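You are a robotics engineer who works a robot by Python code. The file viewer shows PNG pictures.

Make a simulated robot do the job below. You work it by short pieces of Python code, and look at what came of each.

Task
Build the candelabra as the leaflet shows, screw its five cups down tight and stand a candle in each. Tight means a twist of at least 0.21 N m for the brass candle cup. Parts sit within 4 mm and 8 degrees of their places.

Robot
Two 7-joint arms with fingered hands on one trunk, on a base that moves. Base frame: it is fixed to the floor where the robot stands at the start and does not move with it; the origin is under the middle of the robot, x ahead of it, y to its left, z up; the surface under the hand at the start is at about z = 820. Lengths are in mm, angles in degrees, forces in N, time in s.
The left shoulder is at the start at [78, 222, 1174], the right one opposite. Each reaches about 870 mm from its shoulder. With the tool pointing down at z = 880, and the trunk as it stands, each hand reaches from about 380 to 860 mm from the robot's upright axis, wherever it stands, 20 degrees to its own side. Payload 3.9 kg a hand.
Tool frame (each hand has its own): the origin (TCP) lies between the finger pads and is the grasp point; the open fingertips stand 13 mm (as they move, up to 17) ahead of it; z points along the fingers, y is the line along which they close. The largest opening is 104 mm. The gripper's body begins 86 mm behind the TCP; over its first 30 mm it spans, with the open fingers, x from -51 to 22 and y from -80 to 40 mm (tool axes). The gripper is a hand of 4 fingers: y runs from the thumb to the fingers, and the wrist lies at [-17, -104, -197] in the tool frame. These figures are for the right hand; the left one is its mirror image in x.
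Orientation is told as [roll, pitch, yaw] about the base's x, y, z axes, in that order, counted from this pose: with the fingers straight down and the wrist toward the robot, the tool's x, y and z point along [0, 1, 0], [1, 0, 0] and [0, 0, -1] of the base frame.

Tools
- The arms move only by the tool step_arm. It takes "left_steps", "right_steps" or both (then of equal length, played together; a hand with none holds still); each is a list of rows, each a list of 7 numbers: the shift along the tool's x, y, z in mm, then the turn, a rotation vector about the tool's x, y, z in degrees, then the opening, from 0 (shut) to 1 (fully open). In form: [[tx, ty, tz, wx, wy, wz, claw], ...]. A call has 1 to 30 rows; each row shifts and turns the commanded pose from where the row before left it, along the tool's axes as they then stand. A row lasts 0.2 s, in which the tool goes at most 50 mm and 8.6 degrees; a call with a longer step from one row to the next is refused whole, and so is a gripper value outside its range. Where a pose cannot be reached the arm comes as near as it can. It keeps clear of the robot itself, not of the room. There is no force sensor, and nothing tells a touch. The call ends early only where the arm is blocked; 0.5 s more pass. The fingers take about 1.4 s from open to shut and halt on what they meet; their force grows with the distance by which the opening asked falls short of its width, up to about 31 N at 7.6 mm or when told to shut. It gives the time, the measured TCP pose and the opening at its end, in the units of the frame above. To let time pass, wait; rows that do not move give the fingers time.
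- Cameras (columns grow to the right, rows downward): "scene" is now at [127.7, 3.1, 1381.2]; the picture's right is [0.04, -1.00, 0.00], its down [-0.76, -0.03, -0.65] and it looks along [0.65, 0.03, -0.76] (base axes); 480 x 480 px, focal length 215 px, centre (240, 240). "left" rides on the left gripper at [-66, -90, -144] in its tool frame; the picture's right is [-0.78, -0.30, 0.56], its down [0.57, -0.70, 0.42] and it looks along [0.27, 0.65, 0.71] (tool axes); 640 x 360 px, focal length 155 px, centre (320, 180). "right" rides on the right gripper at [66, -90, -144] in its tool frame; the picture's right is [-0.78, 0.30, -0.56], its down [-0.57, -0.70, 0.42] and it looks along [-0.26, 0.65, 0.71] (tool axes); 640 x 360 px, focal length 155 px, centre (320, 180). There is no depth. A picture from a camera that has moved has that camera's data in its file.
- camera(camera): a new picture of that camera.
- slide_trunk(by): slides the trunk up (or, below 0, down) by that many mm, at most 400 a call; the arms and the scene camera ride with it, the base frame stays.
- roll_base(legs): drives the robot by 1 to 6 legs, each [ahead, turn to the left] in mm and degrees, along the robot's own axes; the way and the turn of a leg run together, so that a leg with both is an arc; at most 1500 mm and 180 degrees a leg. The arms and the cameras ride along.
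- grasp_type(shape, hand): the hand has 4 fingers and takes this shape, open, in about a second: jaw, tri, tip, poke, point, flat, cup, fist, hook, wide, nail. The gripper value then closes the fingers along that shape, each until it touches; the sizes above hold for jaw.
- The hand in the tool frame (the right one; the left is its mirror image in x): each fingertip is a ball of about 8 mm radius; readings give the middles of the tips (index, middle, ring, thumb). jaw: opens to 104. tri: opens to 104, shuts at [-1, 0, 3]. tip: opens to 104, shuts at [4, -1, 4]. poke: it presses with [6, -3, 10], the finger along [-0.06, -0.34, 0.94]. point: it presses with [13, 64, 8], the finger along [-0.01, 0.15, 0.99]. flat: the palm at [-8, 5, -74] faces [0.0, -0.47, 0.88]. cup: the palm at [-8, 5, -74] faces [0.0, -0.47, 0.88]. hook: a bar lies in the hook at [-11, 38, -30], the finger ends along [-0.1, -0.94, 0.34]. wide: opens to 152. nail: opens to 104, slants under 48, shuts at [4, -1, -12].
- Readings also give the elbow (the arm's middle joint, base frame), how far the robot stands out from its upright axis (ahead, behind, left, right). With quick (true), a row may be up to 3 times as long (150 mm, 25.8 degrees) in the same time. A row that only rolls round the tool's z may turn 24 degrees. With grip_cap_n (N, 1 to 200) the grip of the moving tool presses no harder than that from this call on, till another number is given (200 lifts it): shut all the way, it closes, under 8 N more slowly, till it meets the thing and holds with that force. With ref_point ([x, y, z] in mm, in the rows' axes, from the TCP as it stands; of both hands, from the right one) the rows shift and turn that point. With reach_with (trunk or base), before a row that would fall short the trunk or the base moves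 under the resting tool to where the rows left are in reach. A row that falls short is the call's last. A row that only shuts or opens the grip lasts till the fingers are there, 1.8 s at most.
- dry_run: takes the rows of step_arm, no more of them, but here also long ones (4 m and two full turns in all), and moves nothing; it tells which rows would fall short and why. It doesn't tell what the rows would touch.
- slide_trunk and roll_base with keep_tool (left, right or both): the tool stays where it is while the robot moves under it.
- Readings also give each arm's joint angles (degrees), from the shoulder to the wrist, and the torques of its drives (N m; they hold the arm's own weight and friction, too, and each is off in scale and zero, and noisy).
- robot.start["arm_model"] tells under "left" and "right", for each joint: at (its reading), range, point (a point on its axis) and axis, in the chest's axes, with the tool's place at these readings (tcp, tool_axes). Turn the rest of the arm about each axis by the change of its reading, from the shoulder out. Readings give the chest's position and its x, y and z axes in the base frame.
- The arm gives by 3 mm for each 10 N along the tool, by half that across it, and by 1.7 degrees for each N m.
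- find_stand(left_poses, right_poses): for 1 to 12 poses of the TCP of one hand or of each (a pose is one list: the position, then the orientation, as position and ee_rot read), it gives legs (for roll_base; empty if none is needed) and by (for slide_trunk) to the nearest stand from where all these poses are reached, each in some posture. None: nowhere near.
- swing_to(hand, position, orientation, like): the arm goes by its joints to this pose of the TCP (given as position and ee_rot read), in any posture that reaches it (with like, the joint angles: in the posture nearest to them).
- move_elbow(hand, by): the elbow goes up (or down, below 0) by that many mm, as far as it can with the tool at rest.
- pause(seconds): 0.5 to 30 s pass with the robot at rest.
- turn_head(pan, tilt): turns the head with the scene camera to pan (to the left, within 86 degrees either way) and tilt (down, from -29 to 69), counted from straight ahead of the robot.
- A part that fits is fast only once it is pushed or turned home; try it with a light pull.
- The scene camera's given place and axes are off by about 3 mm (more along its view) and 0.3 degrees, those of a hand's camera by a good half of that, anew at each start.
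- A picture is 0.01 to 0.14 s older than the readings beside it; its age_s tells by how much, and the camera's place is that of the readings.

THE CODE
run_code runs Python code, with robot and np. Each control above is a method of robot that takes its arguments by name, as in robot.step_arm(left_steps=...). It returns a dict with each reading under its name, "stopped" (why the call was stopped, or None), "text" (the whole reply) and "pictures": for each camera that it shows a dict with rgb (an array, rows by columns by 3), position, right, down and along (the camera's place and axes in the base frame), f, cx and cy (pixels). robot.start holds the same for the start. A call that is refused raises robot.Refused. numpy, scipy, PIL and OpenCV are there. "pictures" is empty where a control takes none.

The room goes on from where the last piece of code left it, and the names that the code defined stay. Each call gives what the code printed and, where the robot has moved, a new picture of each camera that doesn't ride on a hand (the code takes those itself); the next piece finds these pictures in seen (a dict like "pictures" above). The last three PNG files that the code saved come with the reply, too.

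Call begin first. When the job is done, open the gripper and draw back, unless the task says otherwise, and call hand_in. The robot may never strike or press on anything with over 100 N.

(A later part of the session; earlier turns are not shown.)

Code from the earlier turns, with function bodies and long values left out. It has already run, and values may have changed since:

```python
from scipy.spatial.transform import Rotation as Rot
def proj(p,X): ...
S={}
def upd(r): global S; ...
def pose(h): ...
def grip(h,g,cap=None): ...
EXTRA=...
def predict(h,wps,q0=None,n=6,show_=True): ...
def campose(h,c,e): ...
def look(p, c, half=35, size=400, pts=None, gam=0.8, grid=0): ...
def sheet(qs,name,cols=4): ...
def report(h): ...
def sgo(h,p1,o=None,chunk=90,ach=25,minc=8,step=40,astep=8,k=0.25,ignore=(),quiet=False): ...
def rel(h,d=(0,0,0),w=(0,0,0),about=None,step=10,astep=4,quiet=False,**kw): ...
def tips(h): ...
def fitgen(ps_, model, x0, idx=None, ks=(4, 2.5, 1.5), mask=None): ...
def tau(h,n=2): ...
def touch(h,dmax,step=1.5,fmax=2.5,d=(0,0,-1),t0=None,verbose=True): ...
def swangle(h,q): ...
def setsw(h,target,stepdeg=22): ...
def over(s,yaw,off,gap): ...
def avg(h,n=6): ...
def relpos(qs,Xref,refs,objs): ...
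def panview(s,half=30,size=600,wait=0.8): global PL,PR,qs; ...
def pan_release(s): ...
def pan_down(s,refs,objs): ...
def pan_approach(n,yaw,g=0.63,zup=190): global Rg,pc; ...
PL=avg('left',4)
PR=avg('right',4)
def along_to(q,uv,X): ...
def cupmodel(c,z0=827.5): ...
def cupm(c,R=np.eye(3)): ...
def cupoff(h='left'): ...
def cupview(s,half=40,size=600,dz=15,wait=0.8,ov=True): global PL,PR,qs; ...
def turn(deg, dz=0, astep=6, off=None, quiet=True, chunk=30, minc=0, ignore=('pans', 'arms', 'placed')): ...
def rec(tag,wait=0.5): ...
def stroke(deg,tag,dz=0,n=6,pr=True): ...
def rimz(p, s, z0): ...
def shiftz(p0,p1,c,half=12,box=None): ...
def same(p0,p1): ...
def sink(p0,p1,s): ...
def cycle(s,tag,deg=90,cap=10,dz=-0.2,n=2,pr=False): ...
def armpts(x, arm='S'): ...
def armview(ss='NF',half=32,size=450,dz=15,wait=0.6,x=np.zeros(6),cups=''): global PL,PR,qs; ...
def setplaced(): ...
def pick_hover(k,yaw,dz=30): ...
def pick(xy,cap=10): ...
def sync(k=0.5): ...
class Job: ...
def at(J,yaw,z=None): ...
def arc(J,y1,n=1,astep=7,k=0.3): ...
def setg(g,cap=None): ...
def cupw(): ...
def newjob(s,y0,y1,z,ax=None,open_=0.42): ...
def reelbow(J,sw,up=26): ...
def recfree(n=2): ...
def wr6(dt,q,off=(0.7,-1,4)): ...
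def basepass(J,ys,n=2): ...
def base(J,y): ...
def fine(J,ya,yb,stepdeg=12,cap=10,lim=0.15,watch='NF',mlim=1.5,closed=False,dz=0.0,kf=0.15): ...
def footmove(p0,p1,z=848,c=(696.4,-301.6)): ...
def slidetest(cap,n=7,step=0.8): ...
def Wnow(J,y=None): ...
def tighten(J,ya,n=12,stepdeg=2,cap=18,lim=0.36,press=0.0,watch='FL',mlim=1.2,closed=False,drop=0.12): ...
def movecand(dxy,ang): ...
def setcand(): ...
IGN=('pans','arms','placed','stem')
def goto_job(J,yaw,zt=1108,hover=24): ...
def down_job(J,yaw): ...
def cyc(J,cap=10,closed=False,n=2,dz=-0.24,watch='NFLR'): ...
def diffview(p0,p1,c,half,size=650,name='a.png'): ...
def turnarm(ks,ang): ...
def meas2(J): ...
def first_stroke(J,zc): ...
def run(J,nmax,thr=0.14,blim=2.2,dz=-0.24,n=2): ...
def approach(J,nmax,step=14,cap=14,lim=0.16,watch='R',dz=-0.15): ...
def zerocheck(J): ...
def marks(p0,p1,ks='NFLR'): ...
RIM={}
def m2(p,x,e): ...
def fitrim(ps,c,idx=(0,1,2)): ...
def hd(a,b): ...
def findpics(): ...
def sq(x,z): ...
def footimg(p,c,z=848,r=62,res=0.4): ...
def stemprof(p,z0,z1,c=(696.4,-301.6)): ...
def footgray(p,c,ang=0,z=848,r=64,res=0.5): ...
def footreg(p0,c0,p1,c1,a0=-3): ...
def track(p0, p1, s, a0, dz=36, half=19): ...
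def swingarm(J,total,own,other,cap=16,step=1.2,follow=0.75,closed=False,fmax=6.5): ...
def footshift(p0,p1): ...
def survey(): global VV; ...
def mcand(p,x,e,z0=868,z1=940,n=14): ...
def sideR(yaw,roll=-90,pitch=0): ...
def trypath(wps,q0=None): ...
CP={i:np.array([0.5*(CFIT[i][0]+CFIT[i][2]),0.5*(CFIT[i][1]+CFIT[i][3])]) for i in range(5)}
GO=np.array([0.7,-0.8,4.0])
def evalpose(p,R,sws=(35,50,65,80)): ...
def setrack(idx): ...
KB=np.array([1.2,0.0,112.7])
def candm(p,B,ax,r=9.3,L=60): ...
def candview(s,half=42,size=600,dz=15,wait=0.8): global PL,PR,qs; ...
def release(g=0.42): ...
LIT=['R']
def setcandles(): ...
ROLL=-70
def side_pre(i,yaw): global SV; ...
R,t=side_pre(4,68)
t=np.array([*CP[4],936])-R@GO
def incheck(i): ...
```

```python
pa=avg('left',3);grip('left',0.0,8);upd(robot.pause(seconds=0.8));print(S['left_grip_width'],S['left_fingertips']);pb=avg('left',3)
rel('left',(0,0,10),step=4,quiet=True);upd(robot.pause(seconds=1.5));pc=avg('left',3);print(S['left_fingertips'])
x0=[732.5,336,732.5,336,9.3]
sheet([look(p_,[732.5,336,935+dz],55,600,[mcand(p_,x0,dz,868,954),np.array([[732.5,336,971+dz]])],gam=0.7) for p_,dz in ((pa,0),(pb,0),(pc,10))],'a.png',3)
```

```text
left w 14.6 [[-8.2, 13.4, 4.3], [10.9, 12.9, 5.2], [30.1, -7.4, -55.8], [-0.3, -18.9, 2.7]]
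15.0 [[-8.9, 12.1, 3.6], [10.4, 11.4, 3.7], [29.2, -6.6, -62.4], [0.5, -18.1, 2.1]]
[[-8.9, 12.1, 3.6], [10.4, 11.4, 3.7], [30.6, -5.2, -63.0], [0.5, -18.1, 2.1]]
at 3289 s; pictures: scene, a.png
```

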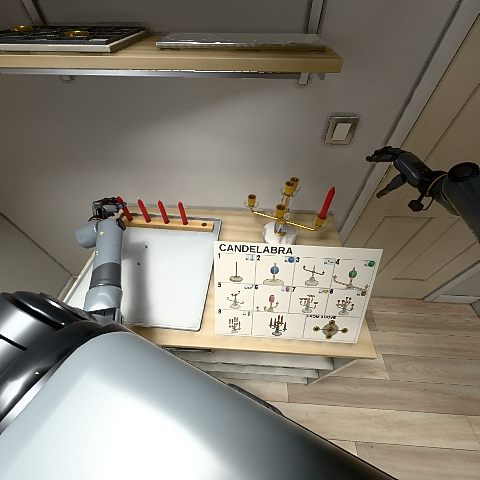

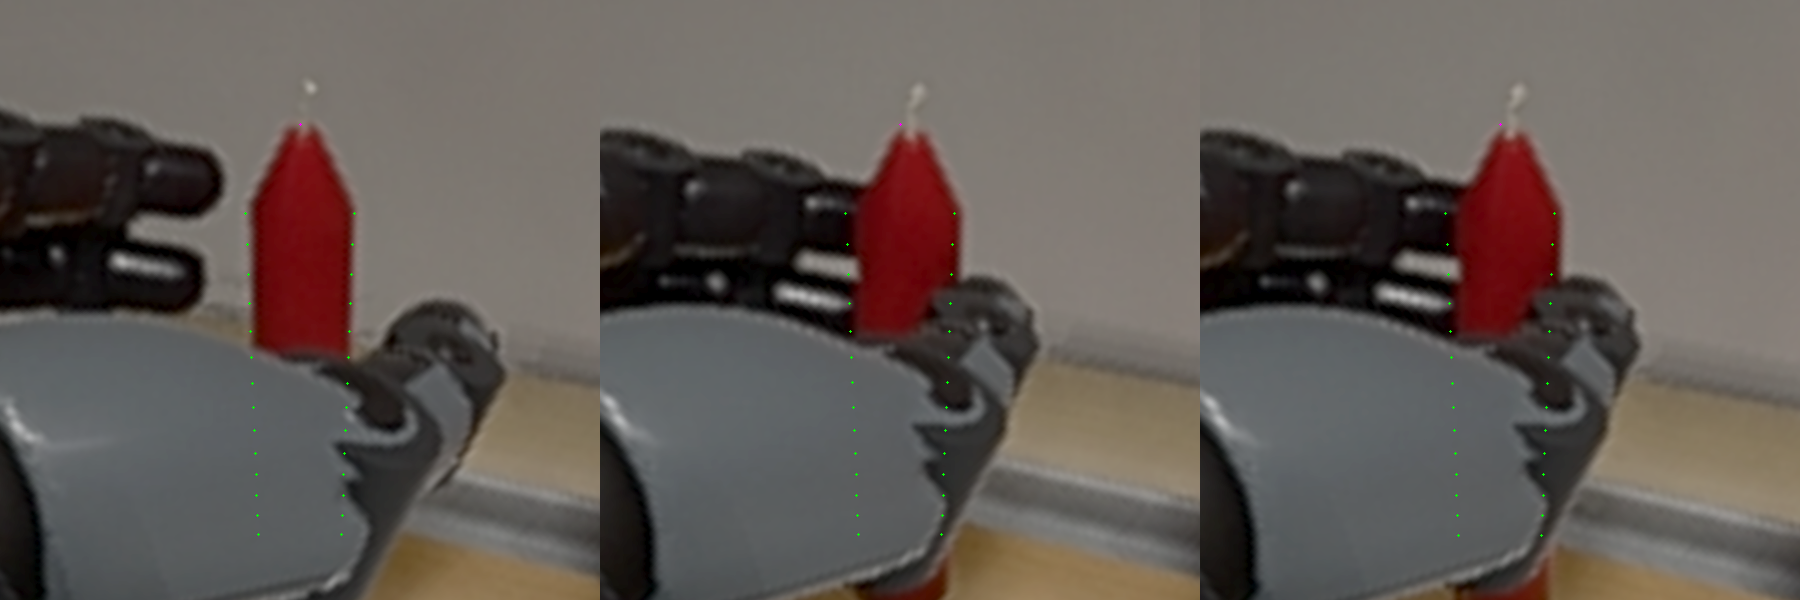

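```python
import inspect
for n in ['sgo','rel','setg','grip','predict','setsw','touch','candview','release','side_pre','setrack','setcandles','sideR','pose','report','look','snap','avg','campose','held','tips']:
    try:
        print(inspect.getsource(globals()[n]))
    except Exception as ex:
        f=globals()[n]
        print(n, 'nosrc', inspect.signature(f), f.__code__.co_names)
print(report())
```

```text
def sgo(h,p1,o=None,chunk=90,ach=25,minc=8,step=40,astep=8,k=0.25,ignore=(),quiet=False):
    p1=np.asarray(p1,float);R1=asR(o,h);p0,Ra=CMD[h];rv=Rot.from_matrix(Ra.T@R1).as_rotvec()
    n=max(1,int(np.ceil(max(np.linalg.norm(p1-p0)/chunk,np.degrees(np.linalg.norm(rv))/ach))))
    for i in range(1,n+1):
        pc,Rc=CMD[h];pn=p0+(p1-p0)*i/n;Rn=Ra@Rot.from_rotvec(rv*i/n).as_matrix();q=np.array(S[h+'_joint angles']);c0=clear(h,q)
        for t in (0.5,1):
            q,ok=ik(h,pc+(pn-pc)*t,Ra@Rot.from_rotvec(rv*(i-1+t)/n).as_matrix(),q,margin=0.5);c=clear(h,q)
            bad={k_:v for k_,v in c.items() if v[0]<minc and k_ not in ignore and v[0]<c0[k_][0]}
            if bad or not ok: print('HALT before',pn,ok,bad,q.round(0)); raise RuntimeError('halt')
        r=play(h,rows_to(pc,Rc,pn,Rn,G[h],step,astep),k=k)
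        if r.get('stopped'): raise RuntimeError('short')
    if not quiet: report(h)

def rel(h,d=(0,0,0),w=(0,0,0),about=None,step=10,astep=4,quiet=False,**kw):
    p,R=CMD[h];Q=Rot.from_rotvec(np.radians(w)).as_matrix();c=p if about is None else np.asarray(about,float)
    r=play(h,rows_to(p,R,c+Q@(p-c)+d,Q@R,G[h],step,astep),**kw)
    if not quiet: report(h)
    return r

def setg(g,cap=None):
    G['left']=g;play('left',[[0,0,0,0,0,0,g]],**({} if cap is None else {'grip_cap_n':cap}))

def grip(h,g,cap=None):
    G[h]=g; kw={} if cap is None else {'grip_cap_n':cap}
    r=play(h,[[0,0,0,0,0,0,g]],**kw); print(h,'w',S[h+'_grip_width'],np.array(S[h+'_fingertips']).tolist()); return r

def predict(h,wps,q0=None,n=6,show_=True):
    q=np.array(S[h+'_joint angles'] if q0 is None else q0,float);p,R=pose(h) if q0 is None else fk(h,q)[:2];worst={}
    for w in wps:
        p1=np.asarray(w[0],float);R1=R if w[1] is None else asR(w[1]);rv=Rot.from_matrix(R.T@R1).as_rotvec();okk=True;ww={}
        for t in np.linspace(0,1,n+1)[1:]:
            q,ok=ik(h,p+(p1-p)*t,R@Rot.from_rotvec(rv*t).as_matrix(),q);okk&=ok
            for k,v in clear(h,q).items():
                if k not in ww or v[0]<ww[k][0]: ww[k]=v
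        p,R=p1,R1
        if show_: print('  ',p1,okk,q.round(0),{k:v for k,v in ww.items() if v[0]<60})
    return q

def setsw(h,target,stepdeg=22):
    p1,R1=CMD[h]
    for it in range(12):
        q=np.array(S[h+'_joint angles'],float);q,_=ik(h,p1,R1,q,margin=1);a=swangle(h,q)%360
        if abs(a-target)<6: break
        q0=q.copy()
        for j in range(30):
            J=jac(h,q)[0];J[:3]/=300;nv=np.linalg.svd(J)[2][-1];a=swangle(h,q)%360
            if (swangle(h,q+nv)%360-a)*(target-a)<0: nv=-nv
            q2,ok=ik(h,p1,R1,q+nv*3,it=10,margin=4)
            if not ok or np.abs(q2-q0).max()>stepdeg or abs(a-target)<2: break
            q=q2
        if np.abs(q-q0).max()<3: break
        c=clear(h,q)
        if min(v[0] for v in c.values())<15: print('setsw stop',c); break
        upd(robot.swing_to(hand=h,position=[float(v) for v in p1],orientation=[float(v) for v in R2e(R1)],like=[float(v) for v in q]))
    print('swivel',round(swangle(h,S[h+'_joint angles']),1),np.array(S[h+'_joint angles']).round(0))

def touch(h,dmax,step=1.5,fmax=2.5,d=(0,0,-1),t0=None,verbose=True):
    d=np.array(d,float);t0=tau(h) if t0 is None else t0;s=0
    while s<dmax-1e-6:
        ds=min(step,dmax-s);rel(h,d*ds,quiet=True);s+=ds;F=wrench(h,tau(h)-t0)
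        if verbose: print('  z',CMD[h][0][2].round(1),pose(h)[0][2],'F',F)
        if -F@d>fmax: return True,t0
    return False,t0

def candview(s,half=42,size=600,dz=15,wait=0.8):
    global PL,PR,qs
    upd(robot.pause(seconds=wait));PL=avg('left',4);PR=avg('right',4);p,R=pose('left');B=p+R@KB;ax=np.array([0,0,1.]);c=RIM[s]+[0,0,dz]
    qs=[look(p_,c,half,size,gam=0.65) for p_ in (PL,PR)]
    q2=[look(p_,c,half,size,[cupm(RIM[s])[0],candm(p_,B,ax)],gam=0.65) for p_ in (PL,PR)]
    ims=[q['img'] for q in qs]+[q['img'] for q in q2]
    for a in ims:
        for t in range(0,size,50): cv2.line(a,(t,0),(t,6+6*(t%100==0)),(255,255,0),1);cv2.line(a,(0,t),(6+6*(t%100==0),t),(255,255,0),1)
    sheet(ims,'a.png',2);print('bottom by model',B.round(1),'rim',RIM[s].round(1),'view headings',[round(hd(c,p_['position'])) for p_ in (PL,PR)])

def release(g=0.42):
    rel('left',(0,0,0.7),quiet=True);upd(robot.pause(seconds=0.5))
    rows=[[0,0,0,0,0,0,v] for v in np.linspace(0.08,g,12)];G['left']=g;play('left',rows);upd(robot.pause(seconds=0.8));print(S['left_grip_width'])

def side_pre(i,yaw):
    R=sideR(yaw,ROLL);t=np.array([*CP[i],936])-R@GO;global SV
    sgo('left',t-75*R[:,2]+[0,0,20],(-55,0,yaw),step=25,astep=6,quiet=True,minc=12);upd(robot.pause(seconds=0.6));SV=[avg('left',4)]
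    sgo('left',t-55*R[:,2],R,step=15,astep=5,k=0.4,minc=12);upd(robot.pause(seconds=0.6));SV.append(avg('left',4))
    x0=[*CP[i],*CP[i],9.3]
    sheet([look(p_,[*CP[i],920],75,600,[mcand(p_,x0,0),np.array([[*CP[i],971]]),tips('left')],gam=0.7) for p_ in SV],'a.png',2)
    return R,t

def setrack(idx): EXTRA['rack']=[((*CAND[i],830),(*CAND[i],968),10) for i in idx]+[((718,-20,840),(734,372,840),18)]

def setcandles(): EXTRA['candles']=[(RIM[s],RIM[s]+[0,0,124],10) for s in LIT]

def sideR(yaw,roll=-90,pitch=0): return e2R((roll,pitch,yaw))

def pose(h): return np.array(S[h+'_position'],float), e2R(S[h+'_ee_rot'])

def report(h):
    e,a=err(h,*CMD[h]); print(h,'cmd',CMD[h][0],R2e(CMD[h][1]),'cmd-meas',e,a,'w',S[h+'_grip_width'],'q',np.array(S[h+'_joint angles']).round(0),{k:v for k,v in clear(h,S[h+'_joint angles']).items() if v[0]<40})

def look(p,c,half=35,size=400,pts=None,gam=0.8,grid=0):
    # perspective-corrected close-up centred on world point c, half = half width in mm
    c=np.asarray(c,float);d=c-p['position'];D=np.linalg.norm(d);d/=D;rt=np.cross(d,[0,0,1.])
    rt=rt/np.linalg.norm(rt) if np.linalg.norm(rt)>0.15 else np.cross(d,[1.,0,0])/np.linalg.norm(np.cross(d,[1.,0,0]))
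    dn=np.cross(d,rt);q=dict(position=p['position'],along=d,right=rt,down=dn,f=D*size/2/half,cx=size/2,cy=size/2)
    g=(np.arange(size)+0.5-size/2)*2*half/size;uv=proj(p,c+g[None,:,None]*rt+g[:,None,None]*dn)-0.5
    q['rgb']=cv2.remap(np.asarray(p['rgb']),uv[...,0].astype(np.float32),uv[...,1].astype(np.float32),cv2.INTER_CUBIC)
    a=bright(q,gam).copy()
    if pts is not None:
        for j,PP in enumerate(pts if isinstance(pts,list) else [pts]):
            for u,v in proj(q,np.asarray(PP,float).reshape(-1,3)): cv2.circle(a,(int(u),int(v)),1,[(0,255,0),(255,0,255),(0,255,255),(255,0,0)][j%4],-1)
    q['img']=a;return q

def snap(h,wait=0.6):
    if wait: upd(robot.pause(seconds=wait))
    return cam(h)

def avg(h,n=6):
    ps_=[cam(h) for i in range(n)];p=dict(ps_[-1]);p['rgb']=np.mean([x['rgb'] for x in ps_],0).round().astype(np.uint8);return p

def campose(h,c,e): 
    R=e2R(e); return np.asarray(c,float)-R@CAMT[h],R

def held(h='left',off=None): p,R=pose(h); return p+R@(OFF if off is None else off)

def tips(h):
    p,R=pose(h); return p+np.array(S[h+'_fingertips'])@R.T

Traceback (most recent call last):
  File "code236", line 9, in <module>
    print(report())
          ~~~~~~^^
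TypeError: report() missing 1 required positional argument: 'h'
at 3289 s; pictures: none, as the robot has not moved
```

```python
report('left');report('right');print(EXTRA.keys(),IGN,GO,KB,LIT)
rel('left',(0,0,35),step=5)
upd(robot.pause(seconds=0.6))
p,R=pose('left');GA=np.array([0.7,-3,3]);c=p+R@GA;print(c,S['left_grip_width'],S['left_fingertips'])
ps=[avg('left',4),avg('scene',4),avg('right',4)]
sheet([look(p_,c+[0,0,-35],100,600,[np.array([c+[0,0,z] for z in (-108.5,-50,0,35)])],gam=0.7) for p_ in ps],'a.png',3)
```

```text
left cmd [730.42 338.32 947.86] [-70.08  -0.04  68.12] cmd-meas [ 0.02 -1.28  1.36] [-0.01  0.13 -0.18] w 15.0 q [  5.  24.  40.  71.  28. -16.  64.] {}
right cmd [ 696.61 -560.24 1126.47] [  0.05 -42.93  22.  ] cmd-meas [-0.09 -0.24 -1.03] [-0.12 -0.18 -0.17] w 103.0 q [ 58.  40. -39.  63. 108. -27. -47.] {}
dict_keys(['rack', 'stem', 'arms', 'cups', 'pegs', 'pans', 'placed', 'rim', 'candles']) ('pans', 'arms', 'placed', 'stem') [ 0.7 -0.8  4. ] [  1.2   0.  112.7] ['R']
left cmd [730.42 338.32 982.86] [-70.08  -0.04  68.12] cmd-meas [ 1.12 -0.58 -1.04] [-0.01  0.13 -0.18] w 13.7 q [  6.  23.  43.  77.  24. -22.  66.] {}
[730.89 335.06 981.93] 13.7 [[-8.9, 12.1, 3.6], [10.4, 11.4, 3.7], [30.0, -4.0, -64.0], [1.0, -18.4, 2.5]]
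at 3291 s; pictures: scene, a.png
```

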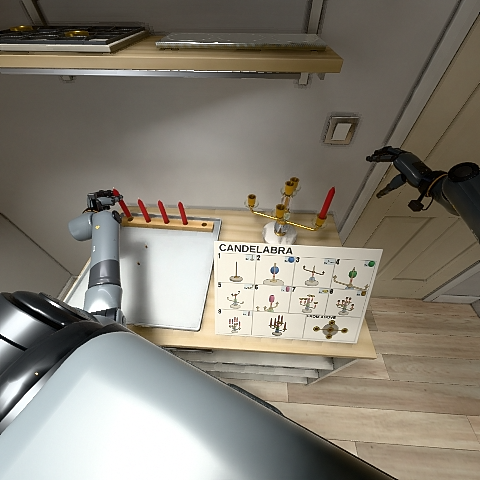

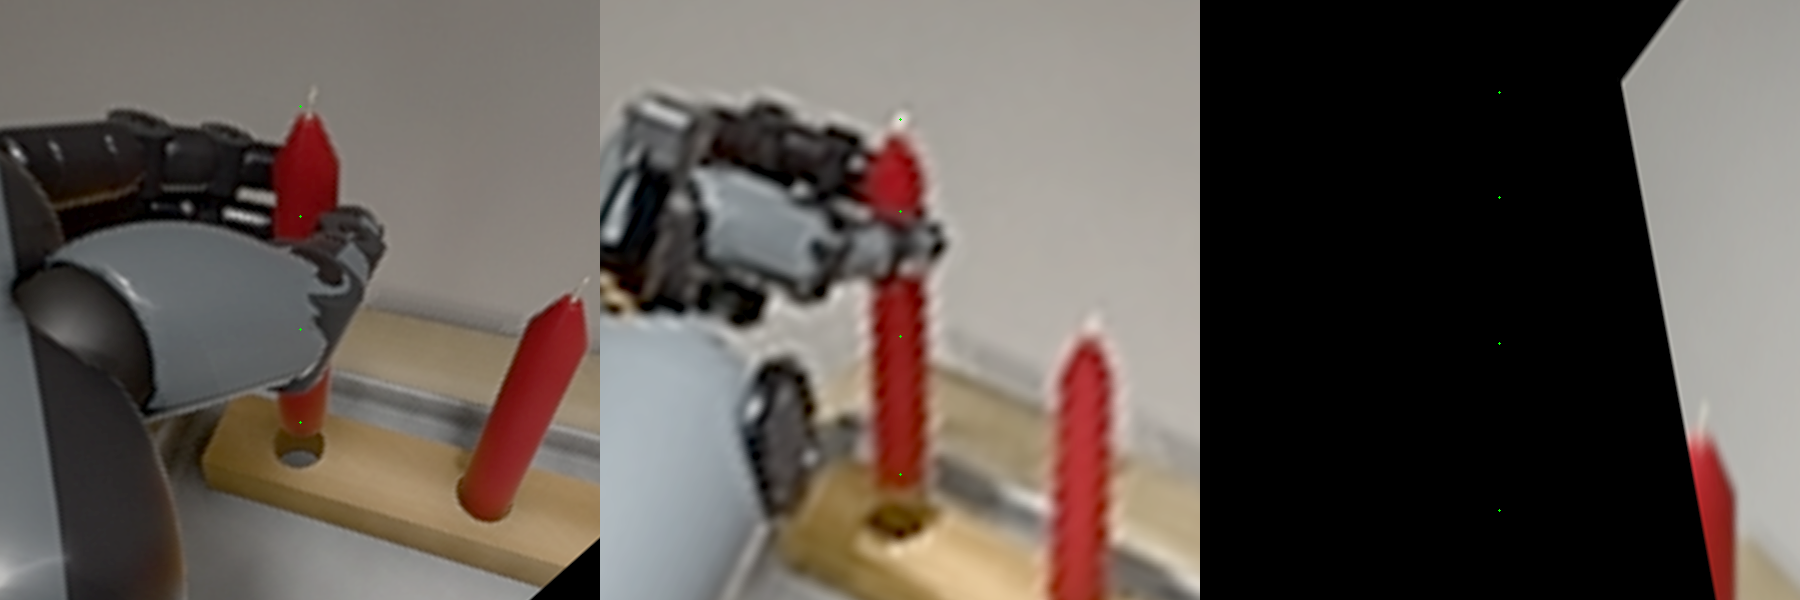

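```python
p,R=pose('left');KB=GA+R.T@np.array([0,0,-108.5]);print(KB)
def tcpfor(s,yaw,gap):
    R=sideR(yaw,ROLL);return RIM[s]+[0,0,gap]-R@KB,R
print(tcpfor('F',20,10)[0],swangle('left',S['left_joint angles']))
q=predict('left',[((690,320,1060),sideR(65,ROLL)),((640,200,1130),sideR(52,ROLL)),((640,150,1130),sideR(50,ROLL))])
print(swangle('left',q))
print(EXTRA['rack'])
```

```text
[102.79  -3.    39.75]
[ 775.03 -330.72 1171.12] 9.342189690518799
   [ 690.  320. 1060.] True [ -2.  21.  44.  97.  25. -36.  70.] {'rack': (50, 6)}
   [ 640.  200. 1130.] True [-11.  18.  39. 122.  31. -49.  73.] {}
   [ 640.  150. 1130.] True [-10.  14.  33. 126.  24. -50.  74.] {}
16.368459959529883
[((np.float64(723.9083695931563), np.float64(93.09071834411336), 830), (np.float64(723.9083695931563), np.float64(93.09071834411336), 968), 10), ((np.float64(727.3619360201258), np.float64(173.90621757970032), 830), (np.float64(727.3619360201258), np.float64(173.90621757970032), 968), 10), ((np.float64(730.7910573625791), np.float64(255.1244824080262), 830), (np.float64(730.7910573625791), np.float64(255.1244824080262), 968), 10), ((718, -20, 840), (734, 372, 840), 18)]
at 3291 s; pictures: none, as the robot has not moved
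```

```python
sgo('left',(690,320,1060),sideR(65,ROLL),step=14,astep=3)
print(S['left_fingertips'])
sgo('left',(640,200,1130),sideR(52,ROLL),step=16,astep=3)
sgo('left',(640,150,1130),sideR(50,ROLL),step=16,astep=3)
print(S['left_fingertips'])
setsw('left',70);report('left');print(S['left_fingertips'])
q=predict('left',[((680,-60,1180),sideR(30,ROLL)),((750,-220,1180),sideR(20,ROLL)),((775,-300,1180),sideR(20,ROLL)),tcpfor('F',20,10)])
print(swangle('left',q))
p,R=pose('left');c=p+R@GA
ps=[avg('left',4),avg('scene',4)]
sheet([look(p_,c+[0,0,-35],100,700,[np.array([c+[0,0,z] for z in (-108.5,-50,0,35)])],gam=0.7) for p_ in ps],'a.png',2)
```

```text
left cmd [ 689.88  319.92 1060.05] [-69.97  -0.02  65.03] cmd-meas [ 0.38  0.22 -0.15] [-0.1  -0.04 -0.08] w 13.7 q [ -3.  22.  43.  97.  25. -35.  72.] {}
[[-8.5, 13.2, 4.4], [10.4, 11.4, 3.7], [30.0, -4.0, -64.0], [0.5, -18.0, 2.7]]
left cmd [ 640.15  199.67 1129.9 ] [-69.98  -0.05  52.  ] cmd-meas [-0.45  0.97  0.3 ] [-0.16  0.03 -0.  ] w 11.6 q [-12.  18.  38. 123.  30. -48.  73.] {}
left cmd [ 640.    149.95 1130.45] [-70.02  -0.    50.05] cmd-meas [-0.    0.15 -1.35] [ 0.05  0.06 -0.15] w 11.6 q [-10.  15.  33. 126.  24. -50.  76.] {}
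[[-8.6, 12.5, 5.1], [10.4, 11.4, 3.7], [30.0, -4.0, -64.0], [1.1, -17.8, 3.0]]
swivel 72.5 [-39.  58.  19. 119.  -6. -25. 149.]
left cmd [ 640.    149.95 1130.45] [-70.02  -0.    50.05] cmd-meas [-1.4   0.05  0.55] [ 0.12 -0.01  0.05] w 12.4 q [-39.  58.  19. 119.  -6. -25. 149.] {}
[[-8.0, 13.1, 3.5], [10.4, 11.4, 3.7], [30.0, -4.0, -64.0], [0.3, -18.4, 3.0]]
   [ 680.  -60. 1180.] True [ -8.  77.  -7. 119.   3. -29. 151.] {}
   [ 750. -220. 1180.] True [ 35.  62. -40. 100.  11. -30. 139.] {}
   [ 775. -300. 1180.] True [ 46.  48. -45.  87.   9. -33. 137.] {}
   [ 775.03 -330.72 1171.12] True [ 48.  43. -46.  83.   6. -34. 138.] {'leaf': (48, 1)}
58.881076665616135
at 3300 s; pictures: scene, a.png
```

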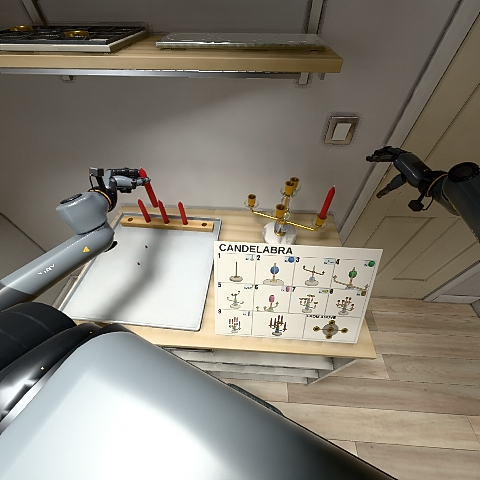

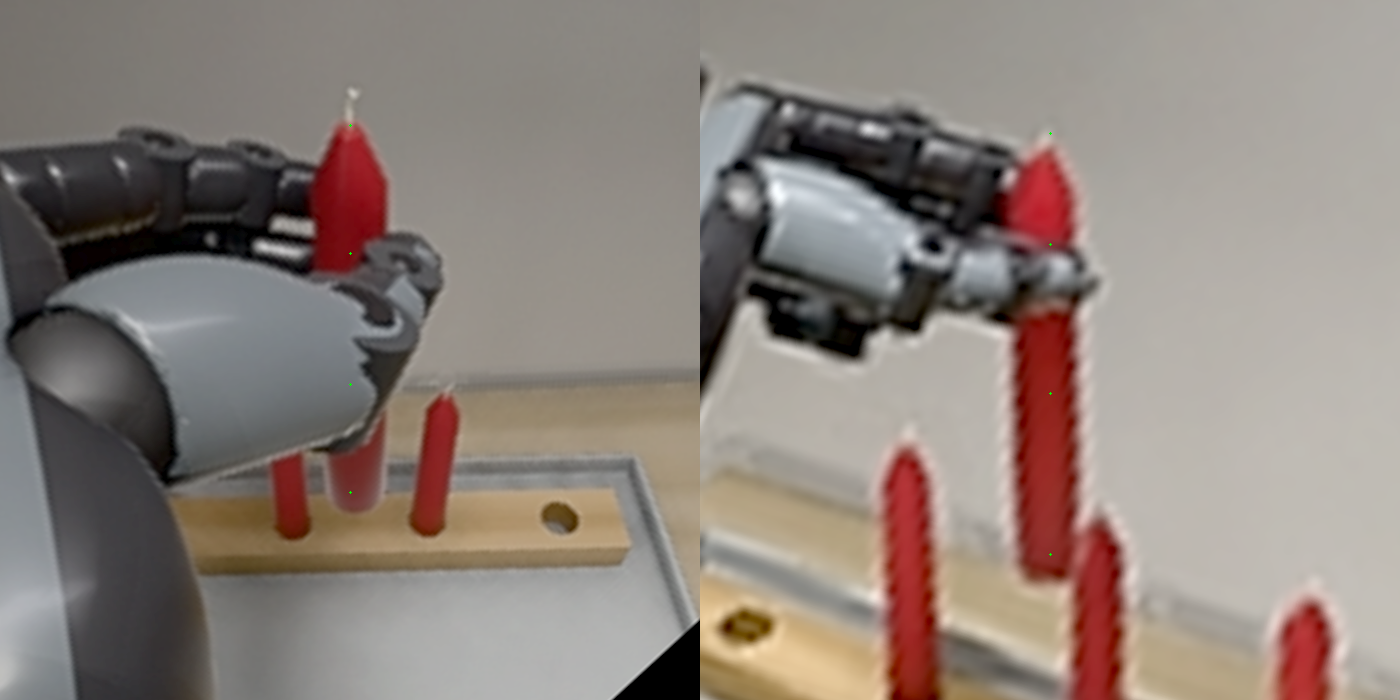

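```python
P_ref=ps[0]
sgo('left',(680,-60,1180),sideR(30,ROLL),step=20,astep=3)
sgo('left',(750,-220,1182),sideR(20,ROLL),step=20,astep=3)
sgo('left',(775,-300,1182),sideR(20,ROLL),step=15,astep=3)
sgo('left',*tcpfor('F',20,19),step=10,astep=3,k=0.4)
print(S['left_fingertips'],swangle('left',S['left_joint angles']))
candview('F',half=100,dz=65)
```

```text
left cmd [ 679.97  -59.7  1179.65] [-70.     0.02  30.05] cmd-meas [ 0.07 -0.9   1.05] [ 0.04 -0.06 -0.15] w 12.3 q [ -7.  74.  -6. 120.   5. -31. 147.] {}
left cmd [ 750.25 -219.85 1182.25] [-70.     0.03  20.  ] cmd-meas [-0.75 -0.45 -0.75] [ 0.03 -0.07 -0.  ] w 12.3 q [ 33.  59. -36. 100.  13. -32. 134.] {}
left cmd [ 774.72 -299.9  1181.92] [-69.98   0.02  20.  ] cmd-meas [ 0.82 -0.3   0.22] [-0.04 -0.1   0.  ] w 13.8 q [ 44.  46. -41.  87.  10. -34. 132.] {}
left cmd [ 774.74 -330.71 1180.11] [-70.     0.04  20.  ] cmd-meas [ 0.44 -0.01  0.01] [ 0.02 -0.06 -0.  ] w 11.8 q [ 47.  42. -43.  83.   8. -36. 134.] {}
[[-8.3, 11.6, 4.2], [10.5, 12.1, 4.0], [30.0, -4.0, -64.0], [0.4, -18.3, 2.7]] 55.70995559305651
bottom by model [ 771.9 -334.3 1069.7] rim [ 773.  -333.8 1050.9] view headings [-33, 42]
at 3310 s; pictures: scene, a.png
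```

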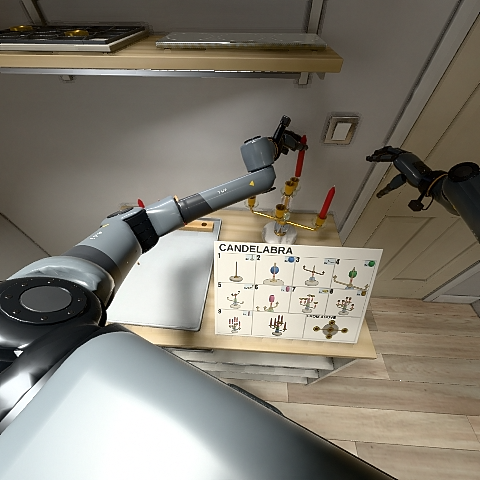

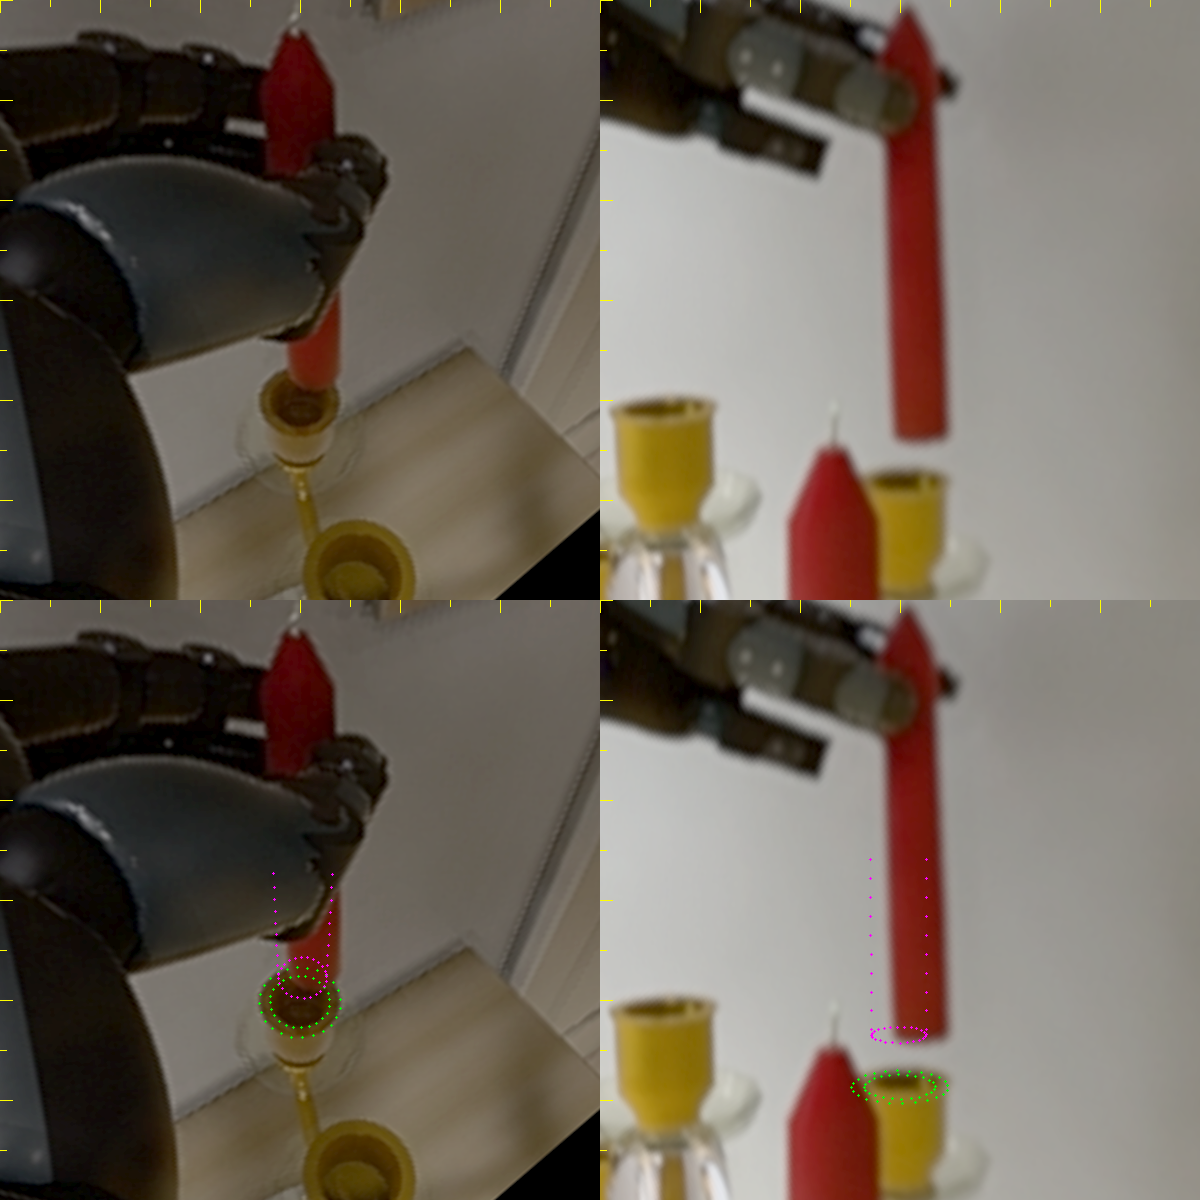

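```python
from scipy.ndimage import map_coordinates
def redness(p):
    a=np.asarray(p['rgb'],float);return (a[...,0]-np.maximum(a[...,1],a[...,2]))/(a[...,0]+12)
def candfit(ps,B,ax=(0,0,1),zr=(4,124),verbose=True,wmin=16.5,wmax=22,span=22):
    # returns foot xy (at height of B) and slope from red-band centres
    B=np.array(B,float);ax=np.array(ax,float)
    for it in range(2):
        rows=[];rhs=[];info=[]
        for k,p in enumerate(ps):
            Rd=redness(p)
            for h in np.arange(zr[0],zr[1],2.5):
                C=B+ax*h/ax[2];d=C-p['position'];rt=np.cross(d,[0,0,1.]);rt/=np.linalg.norm(rt)
                s=np.arange(-span,span+.01,0.2);uv=proj(p,C+s[:,None]*rt)-0.5
                v=map_coordinates(Rd,[uv[:,1],uv[:,0]],order=1,mode='constant')
                mid=np.abs(s)<8;i0=np.where(mid)[0][np.argmax(v[mid])]
                if v[i0]<0.3: continue
                m=v>0.5*v[i0];a=b=i0
                while a>0 and m[a-1]: a-=1
                while b<len(s)-1 and m[b+1]: b+=1
                w=s[b]-s[a];cc=(s[a]+s[b])/2
                if a==0 or b==len(s)-1 or not wmin<w<wmax: continue
                rows.append([rt[0],rt[1],rt[0]*h,rt[1]*h]);rhs.append(rt[:2]@C[:2]+cc);info.append((k,h,w))
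        A=np.array(rows);y=np.array(rhs);keep=np.ones(len(y),bool)
        for j in range(3):
            x=np.linalg.lstsq(A[keep],y[keep],rcond=None)[0];r=y-A@x;keep=np.abs(r)<max(0.35,2*r[keep].std())
        B=np.array([x[0],x[1],B[2]]);ax=np.array([x[2],x[3],1]);ax/=np.linalg.norm(ax)
    if verbose:
        inf=np.array(info)[keep]
        for k in range(len(ps)): print(' view',k,'h',inf[inf[:,0]==k,1].round(0).astype(int).tolist(),'w',np.median(inf[inf[:,0]==k,2]).round(1))
        print(' foot',B.round(1),'tilt',np.degrees(ax[:2]).round(1),'rms',r[keep].std().round(2))
    return B,ax
p,R=pose('left');B,ax=candfit([PL,PR],p+R@KB+[2.5,-7.5,0],(-0.015,0.05,1))
print('foot in tool',R.T@(B-p),'axis in tool',R.T@ax,'at grasp',R.T@(B+108.5*ax-p))
```

```text
view 0 h [4, 6, 9, 12, 14, 16, 109, 116, 119, 122] w 19.1
 view 1 h [4, 6, 9, 12, 14, 16, 19, 22, 24, 26, 29, 32, 34, 36, 39, 42, 44, 46, 49, 52, 54, 56, 59, 62, 64, 66, 69, 72, 74, 76, 122] w 17.6
 foot [ 774.7 -341.7 1069.7] tilt [0.7 3.4] rms 0.1
foot in tool [100.05  -2.9   47.26] axis in tool [-0.92  0.03 -0.39] at grasp [0.18 0.36 5.  ]
at 3310 s; pictures: none, as the robot has not moved
```

```python
def align(s,B,ax,gap,cupoff=(0,0,0)):
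    global KB
    p,R=pose('left');KB=R.T@(B-p);w=np.cross(ax,[0,0,1.]);Q=Rot.from_rotvec(w/np.linalg.norm(w)*np.arcsin(np.linalg.norm(w))).as_matrix()
    R1=Q@R;t=RIM[s]+cupoff+[0,0,gap]-R1@KB
    sgo('left',t,R1,step=4,astep=1.5,k=0.4,minc=10)
align('F',B,ax,7)
candview('F',half=42,dz=10,wait=0.5)
p,R=pose('left');B,ax=candfit([PL,PR],p+R@KB)
print('foot-rim',B-RIM['F'],'foot in tool',R.T@(B-p),'axis in tool',R.T@ax,S['left_fingertips'])
```

```text
left cmd [ 771.53 -329.74 1168.44] [-67.08  -1.75  19.94] cmd-meas [-0.77  0.06  0.14] [0.   0.05 0.04] w 11.8 q [ 47.  42. -44.  84.   7. -37. 132.] {}
bottom by model [ 774.6 -333.7 1057.9] rim [ 773.  -333.8 1050.9] view headings [-30, 42]
 view 0 h [4, 6, 9, 12, 14, 16, 109, 116, 119, 122] w 19.2
 view 1 h [4, 6, 9, 12, 14, 16, 19, 22, 24, 26, 29, 32, 34, 36, 39, 42, 44, 46, 49, 52, 54, 56, 59, 62, 64, 66, 69, 72, 74, 76, 79, 122] w 17.3
 foot [ 772.  -335.  1057.9] tilt [-0.2  0.1] rms 0.1
foot-rim [-1.01 -1.23  6.97] foot in tool [99.84 -5.83 47.52] axis in tool [-0.92  0.03 -0.39] [[-8.3, 11.6, 4.2], [10.5, 12.1, 4.0], [30.0, -4.0, -64.0], [0.4, -18.3, 2.7]]
at 3312 s; pictures: scene, a.png
```

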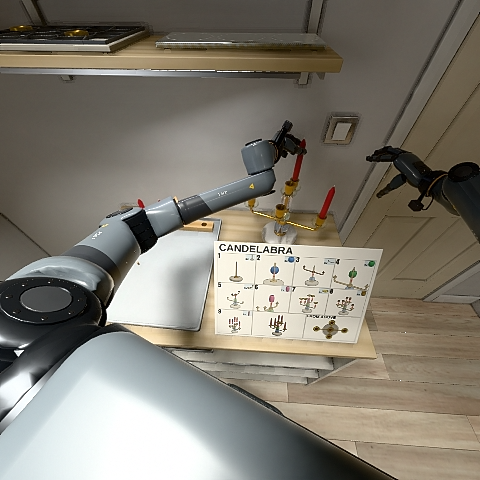

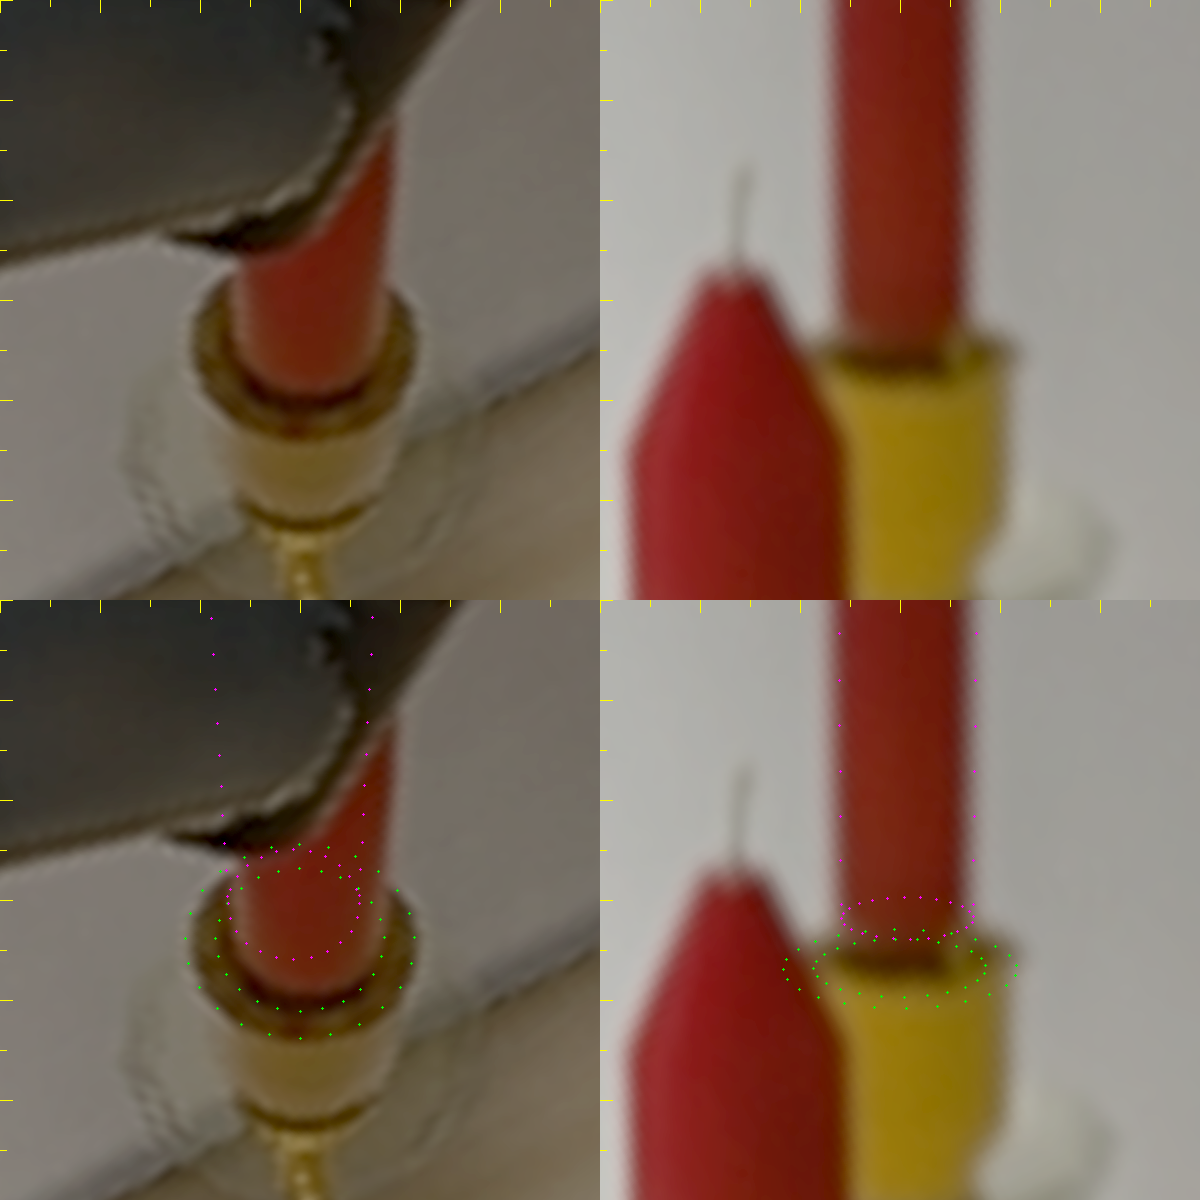

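```python
hit,t0=touch('left',21,3.5,1.5)
if not hit: hit,t0=touch('left',10,1.0,1.2,t0=t0)
print(hit,'foot below rim',RIM['F'][2]-(pose('left')[0]+pose('left')[1]@KB)[2],S['left_fingertips'])
candview('F',half=100,dz=55,wait=0.5)
```

```text
z 1164.9 1164.5 F [ 1.32 -1.11 -0.22]
  z 1161.4 1164.4 F [ 1.77 -1.44  3.62]
True foot below rim -2.8788439967559043 [[-8.3, 11.6, 4.2], [10.5, 12.1, 4.0], [30.0, -4.0, -64.0], [-0.3, -17.7, 3.2]]
bottom by model [ 773.4 -335.1 1053.8] rim [ 773.  -333.8 1050.9] view headings [-30, 42]
at 3317 s; pictures: scene, a.png
```

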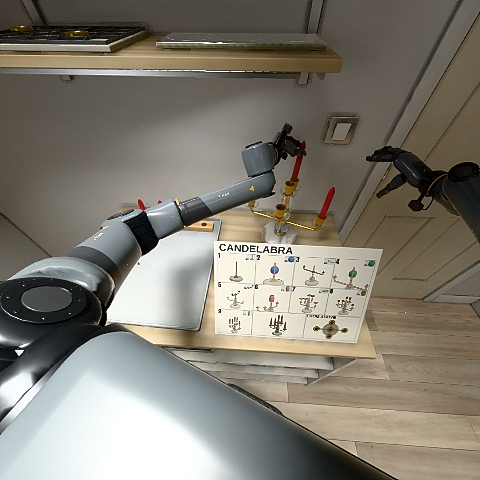

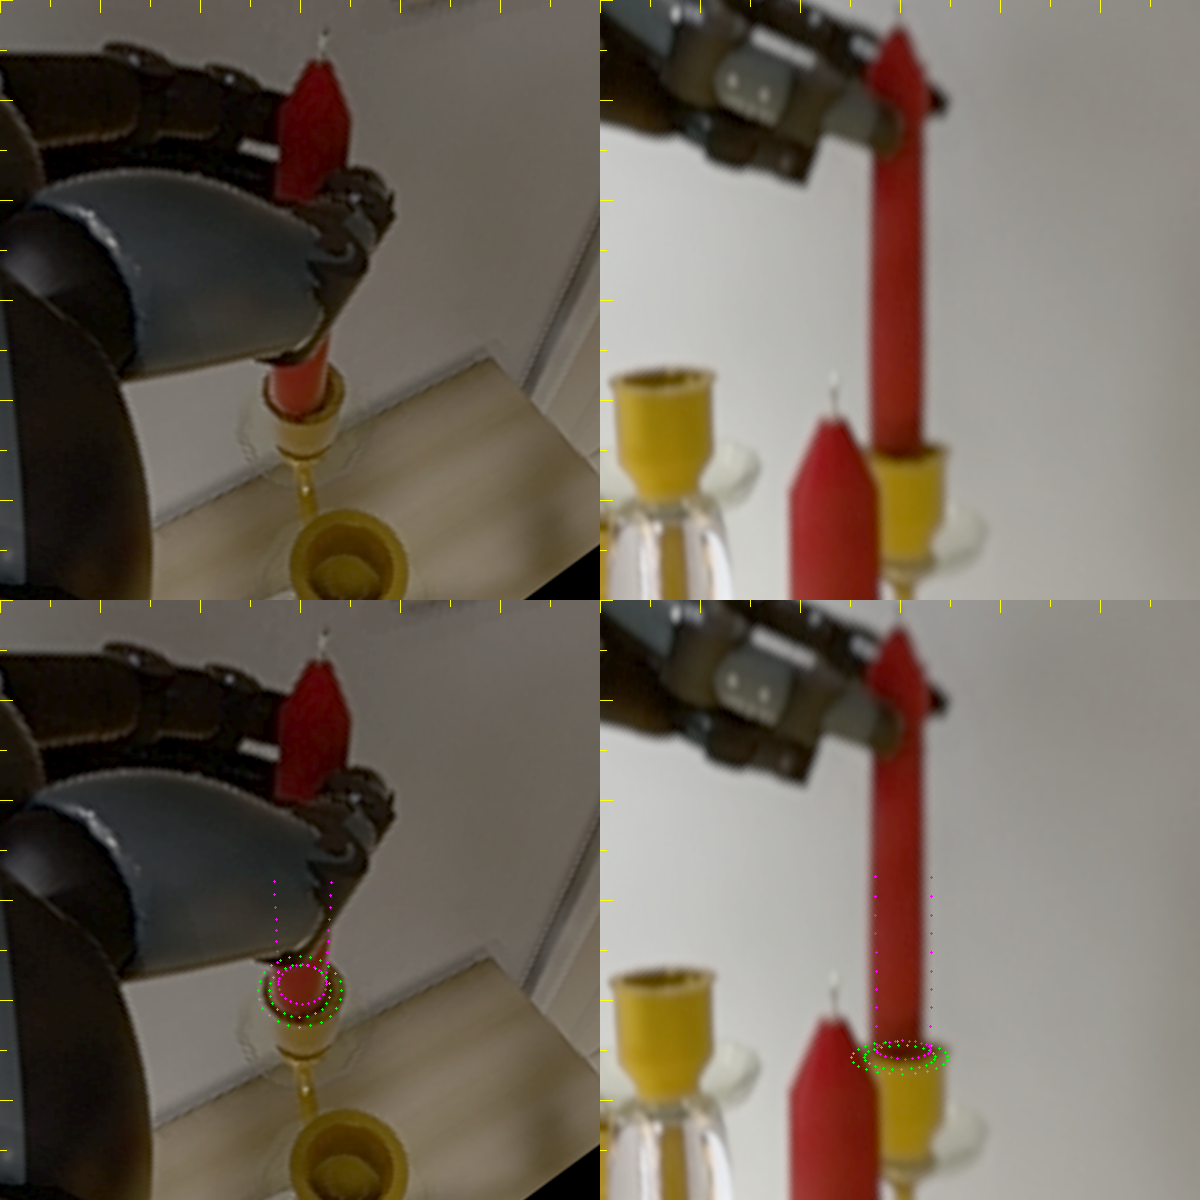

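```python
rel('left',(0,0,6))
candview('F',half=42,dz=10,wait=0.5)
p,R=pose('left');B,ax=candfit([PL,PR],p+R@KB)
print('foot-rim',B-RIM['F'],'foot in tool',R.T@(B-p),'axis in tool',R.T@ax,S['left_fingertips'])
```

```text
left cmd [ 771.53 -329.74 1167.44] [-67.08  -1.75  19.94] cmd-meas [ 0.23  1.96 -0.66] [-0.09  0.02  0.13] w 13.6 q [ 47.  42. -44.  84.   7. -37. 132.] {}
bottom by model [ 772.9 -333.2 1057.3] rim [ 773.  -333.8 1050.9] view headings [-30, 42]
 view 0 h [6, 12, 14, 16, 116, 119, 122] w 19.0
 view 1 h [4, 6, 9, 12, 14, 16, 19, 22, 24, 26, 29, 32, 34, 36, 39, 42, 44, 46, 49, 52, 54, 56, 59, 62, 64, 66, 69, 122] w 17.2
 foot [ 772.5 -335.  1057.3] tilt [-0.8 -0.1] rms 0.07
foot-rim [-0.49 -1.16  6.36] foot in tool [99.42 -3.95 48.68] axis in tool [-0.92  0.02 -0.39] [[-8.3, 11.6, 4.2], [10.5, 12.1, 4.0], [30.0, -4.0, -64.0], [0.1, -18.0, 3.4]]
at 3318 s; pictures: scene, a.png
```

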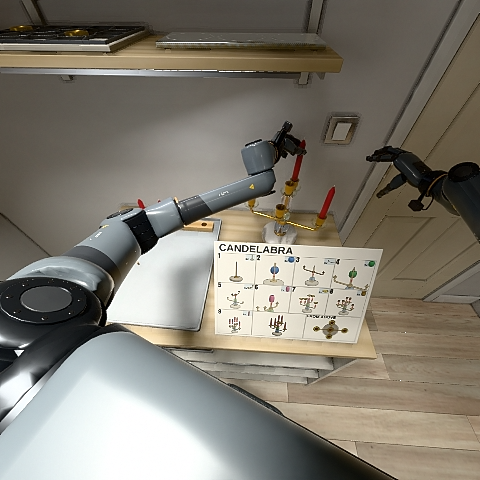

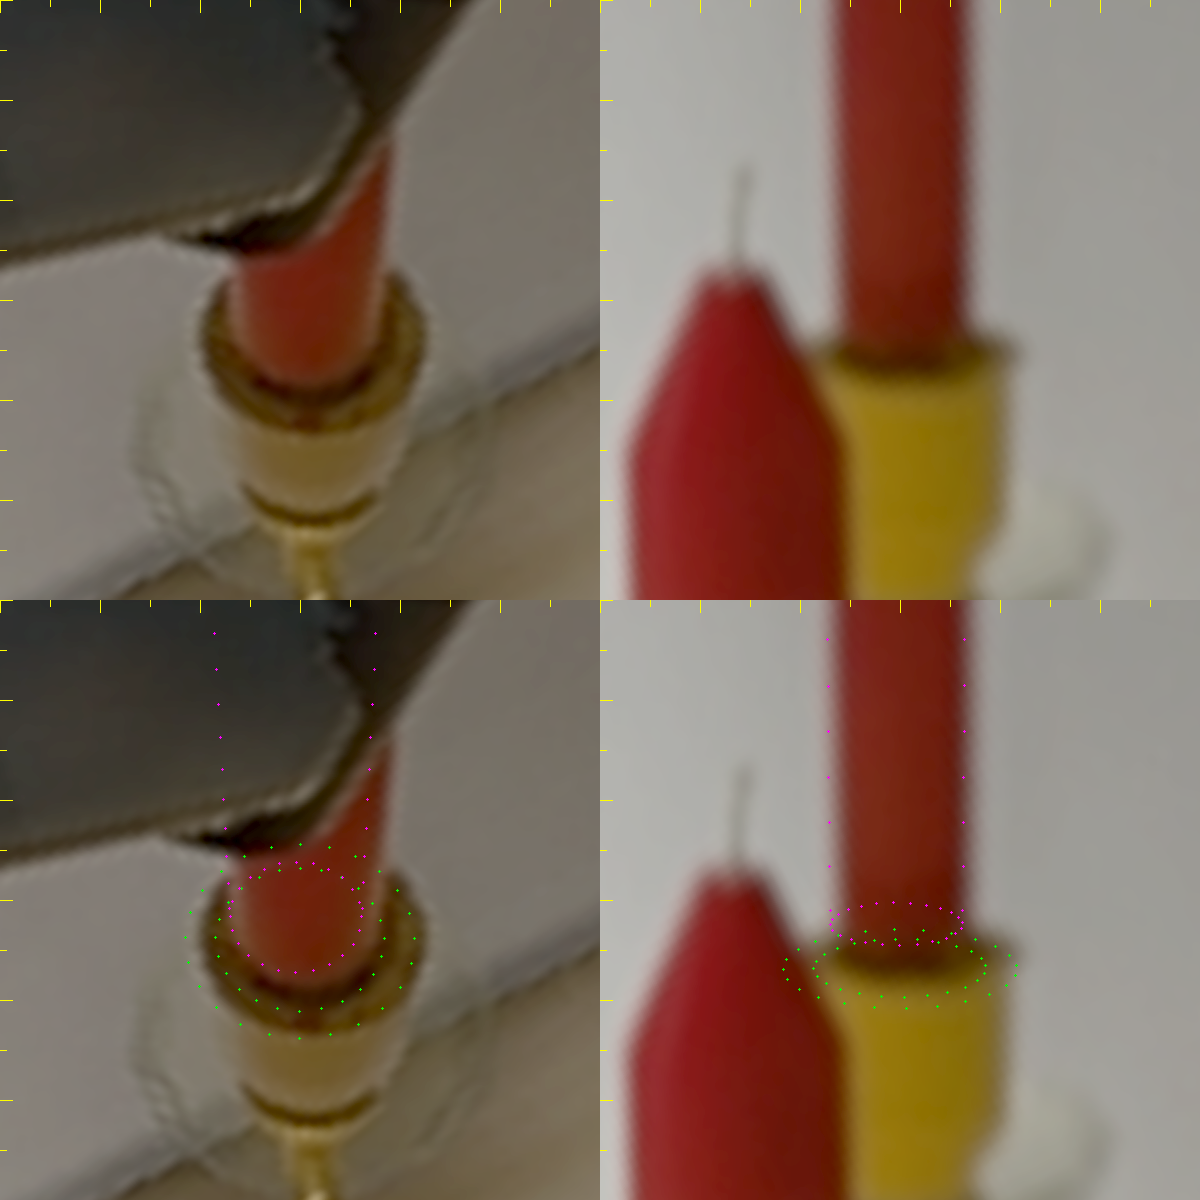

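```python
rel('left',(0,-0.5,-2))
t0=tau('left')
candview('F',half=24,dz=2,wait=0.5)
p,R=pose('left');B,ax=candfit([PL,PR],p+R@KB,verbose=False)
print('foot-rim',B-RIM['F'],np.degrees(ax[:2]))
```

```text
left cmd [ 771.53 -330.24 1165.44] [-67.08  -1.75  19.94] cmd-meas [-0.87  0.36  0.84] [-0.09  0.02 -0.07] w 12.1 q [ 47.  41. -44.  83.   7. -37. 132.] {}
bottom by model [ 774.1 -334.9 1054.3] rim [ 773.  -333.8 1050.9] view headings [-30, 42]
foot-rim [ 0.93 -1.98  3.37] [-0.91  0.22]
at 3320 s; pictures: scene, a.png
```

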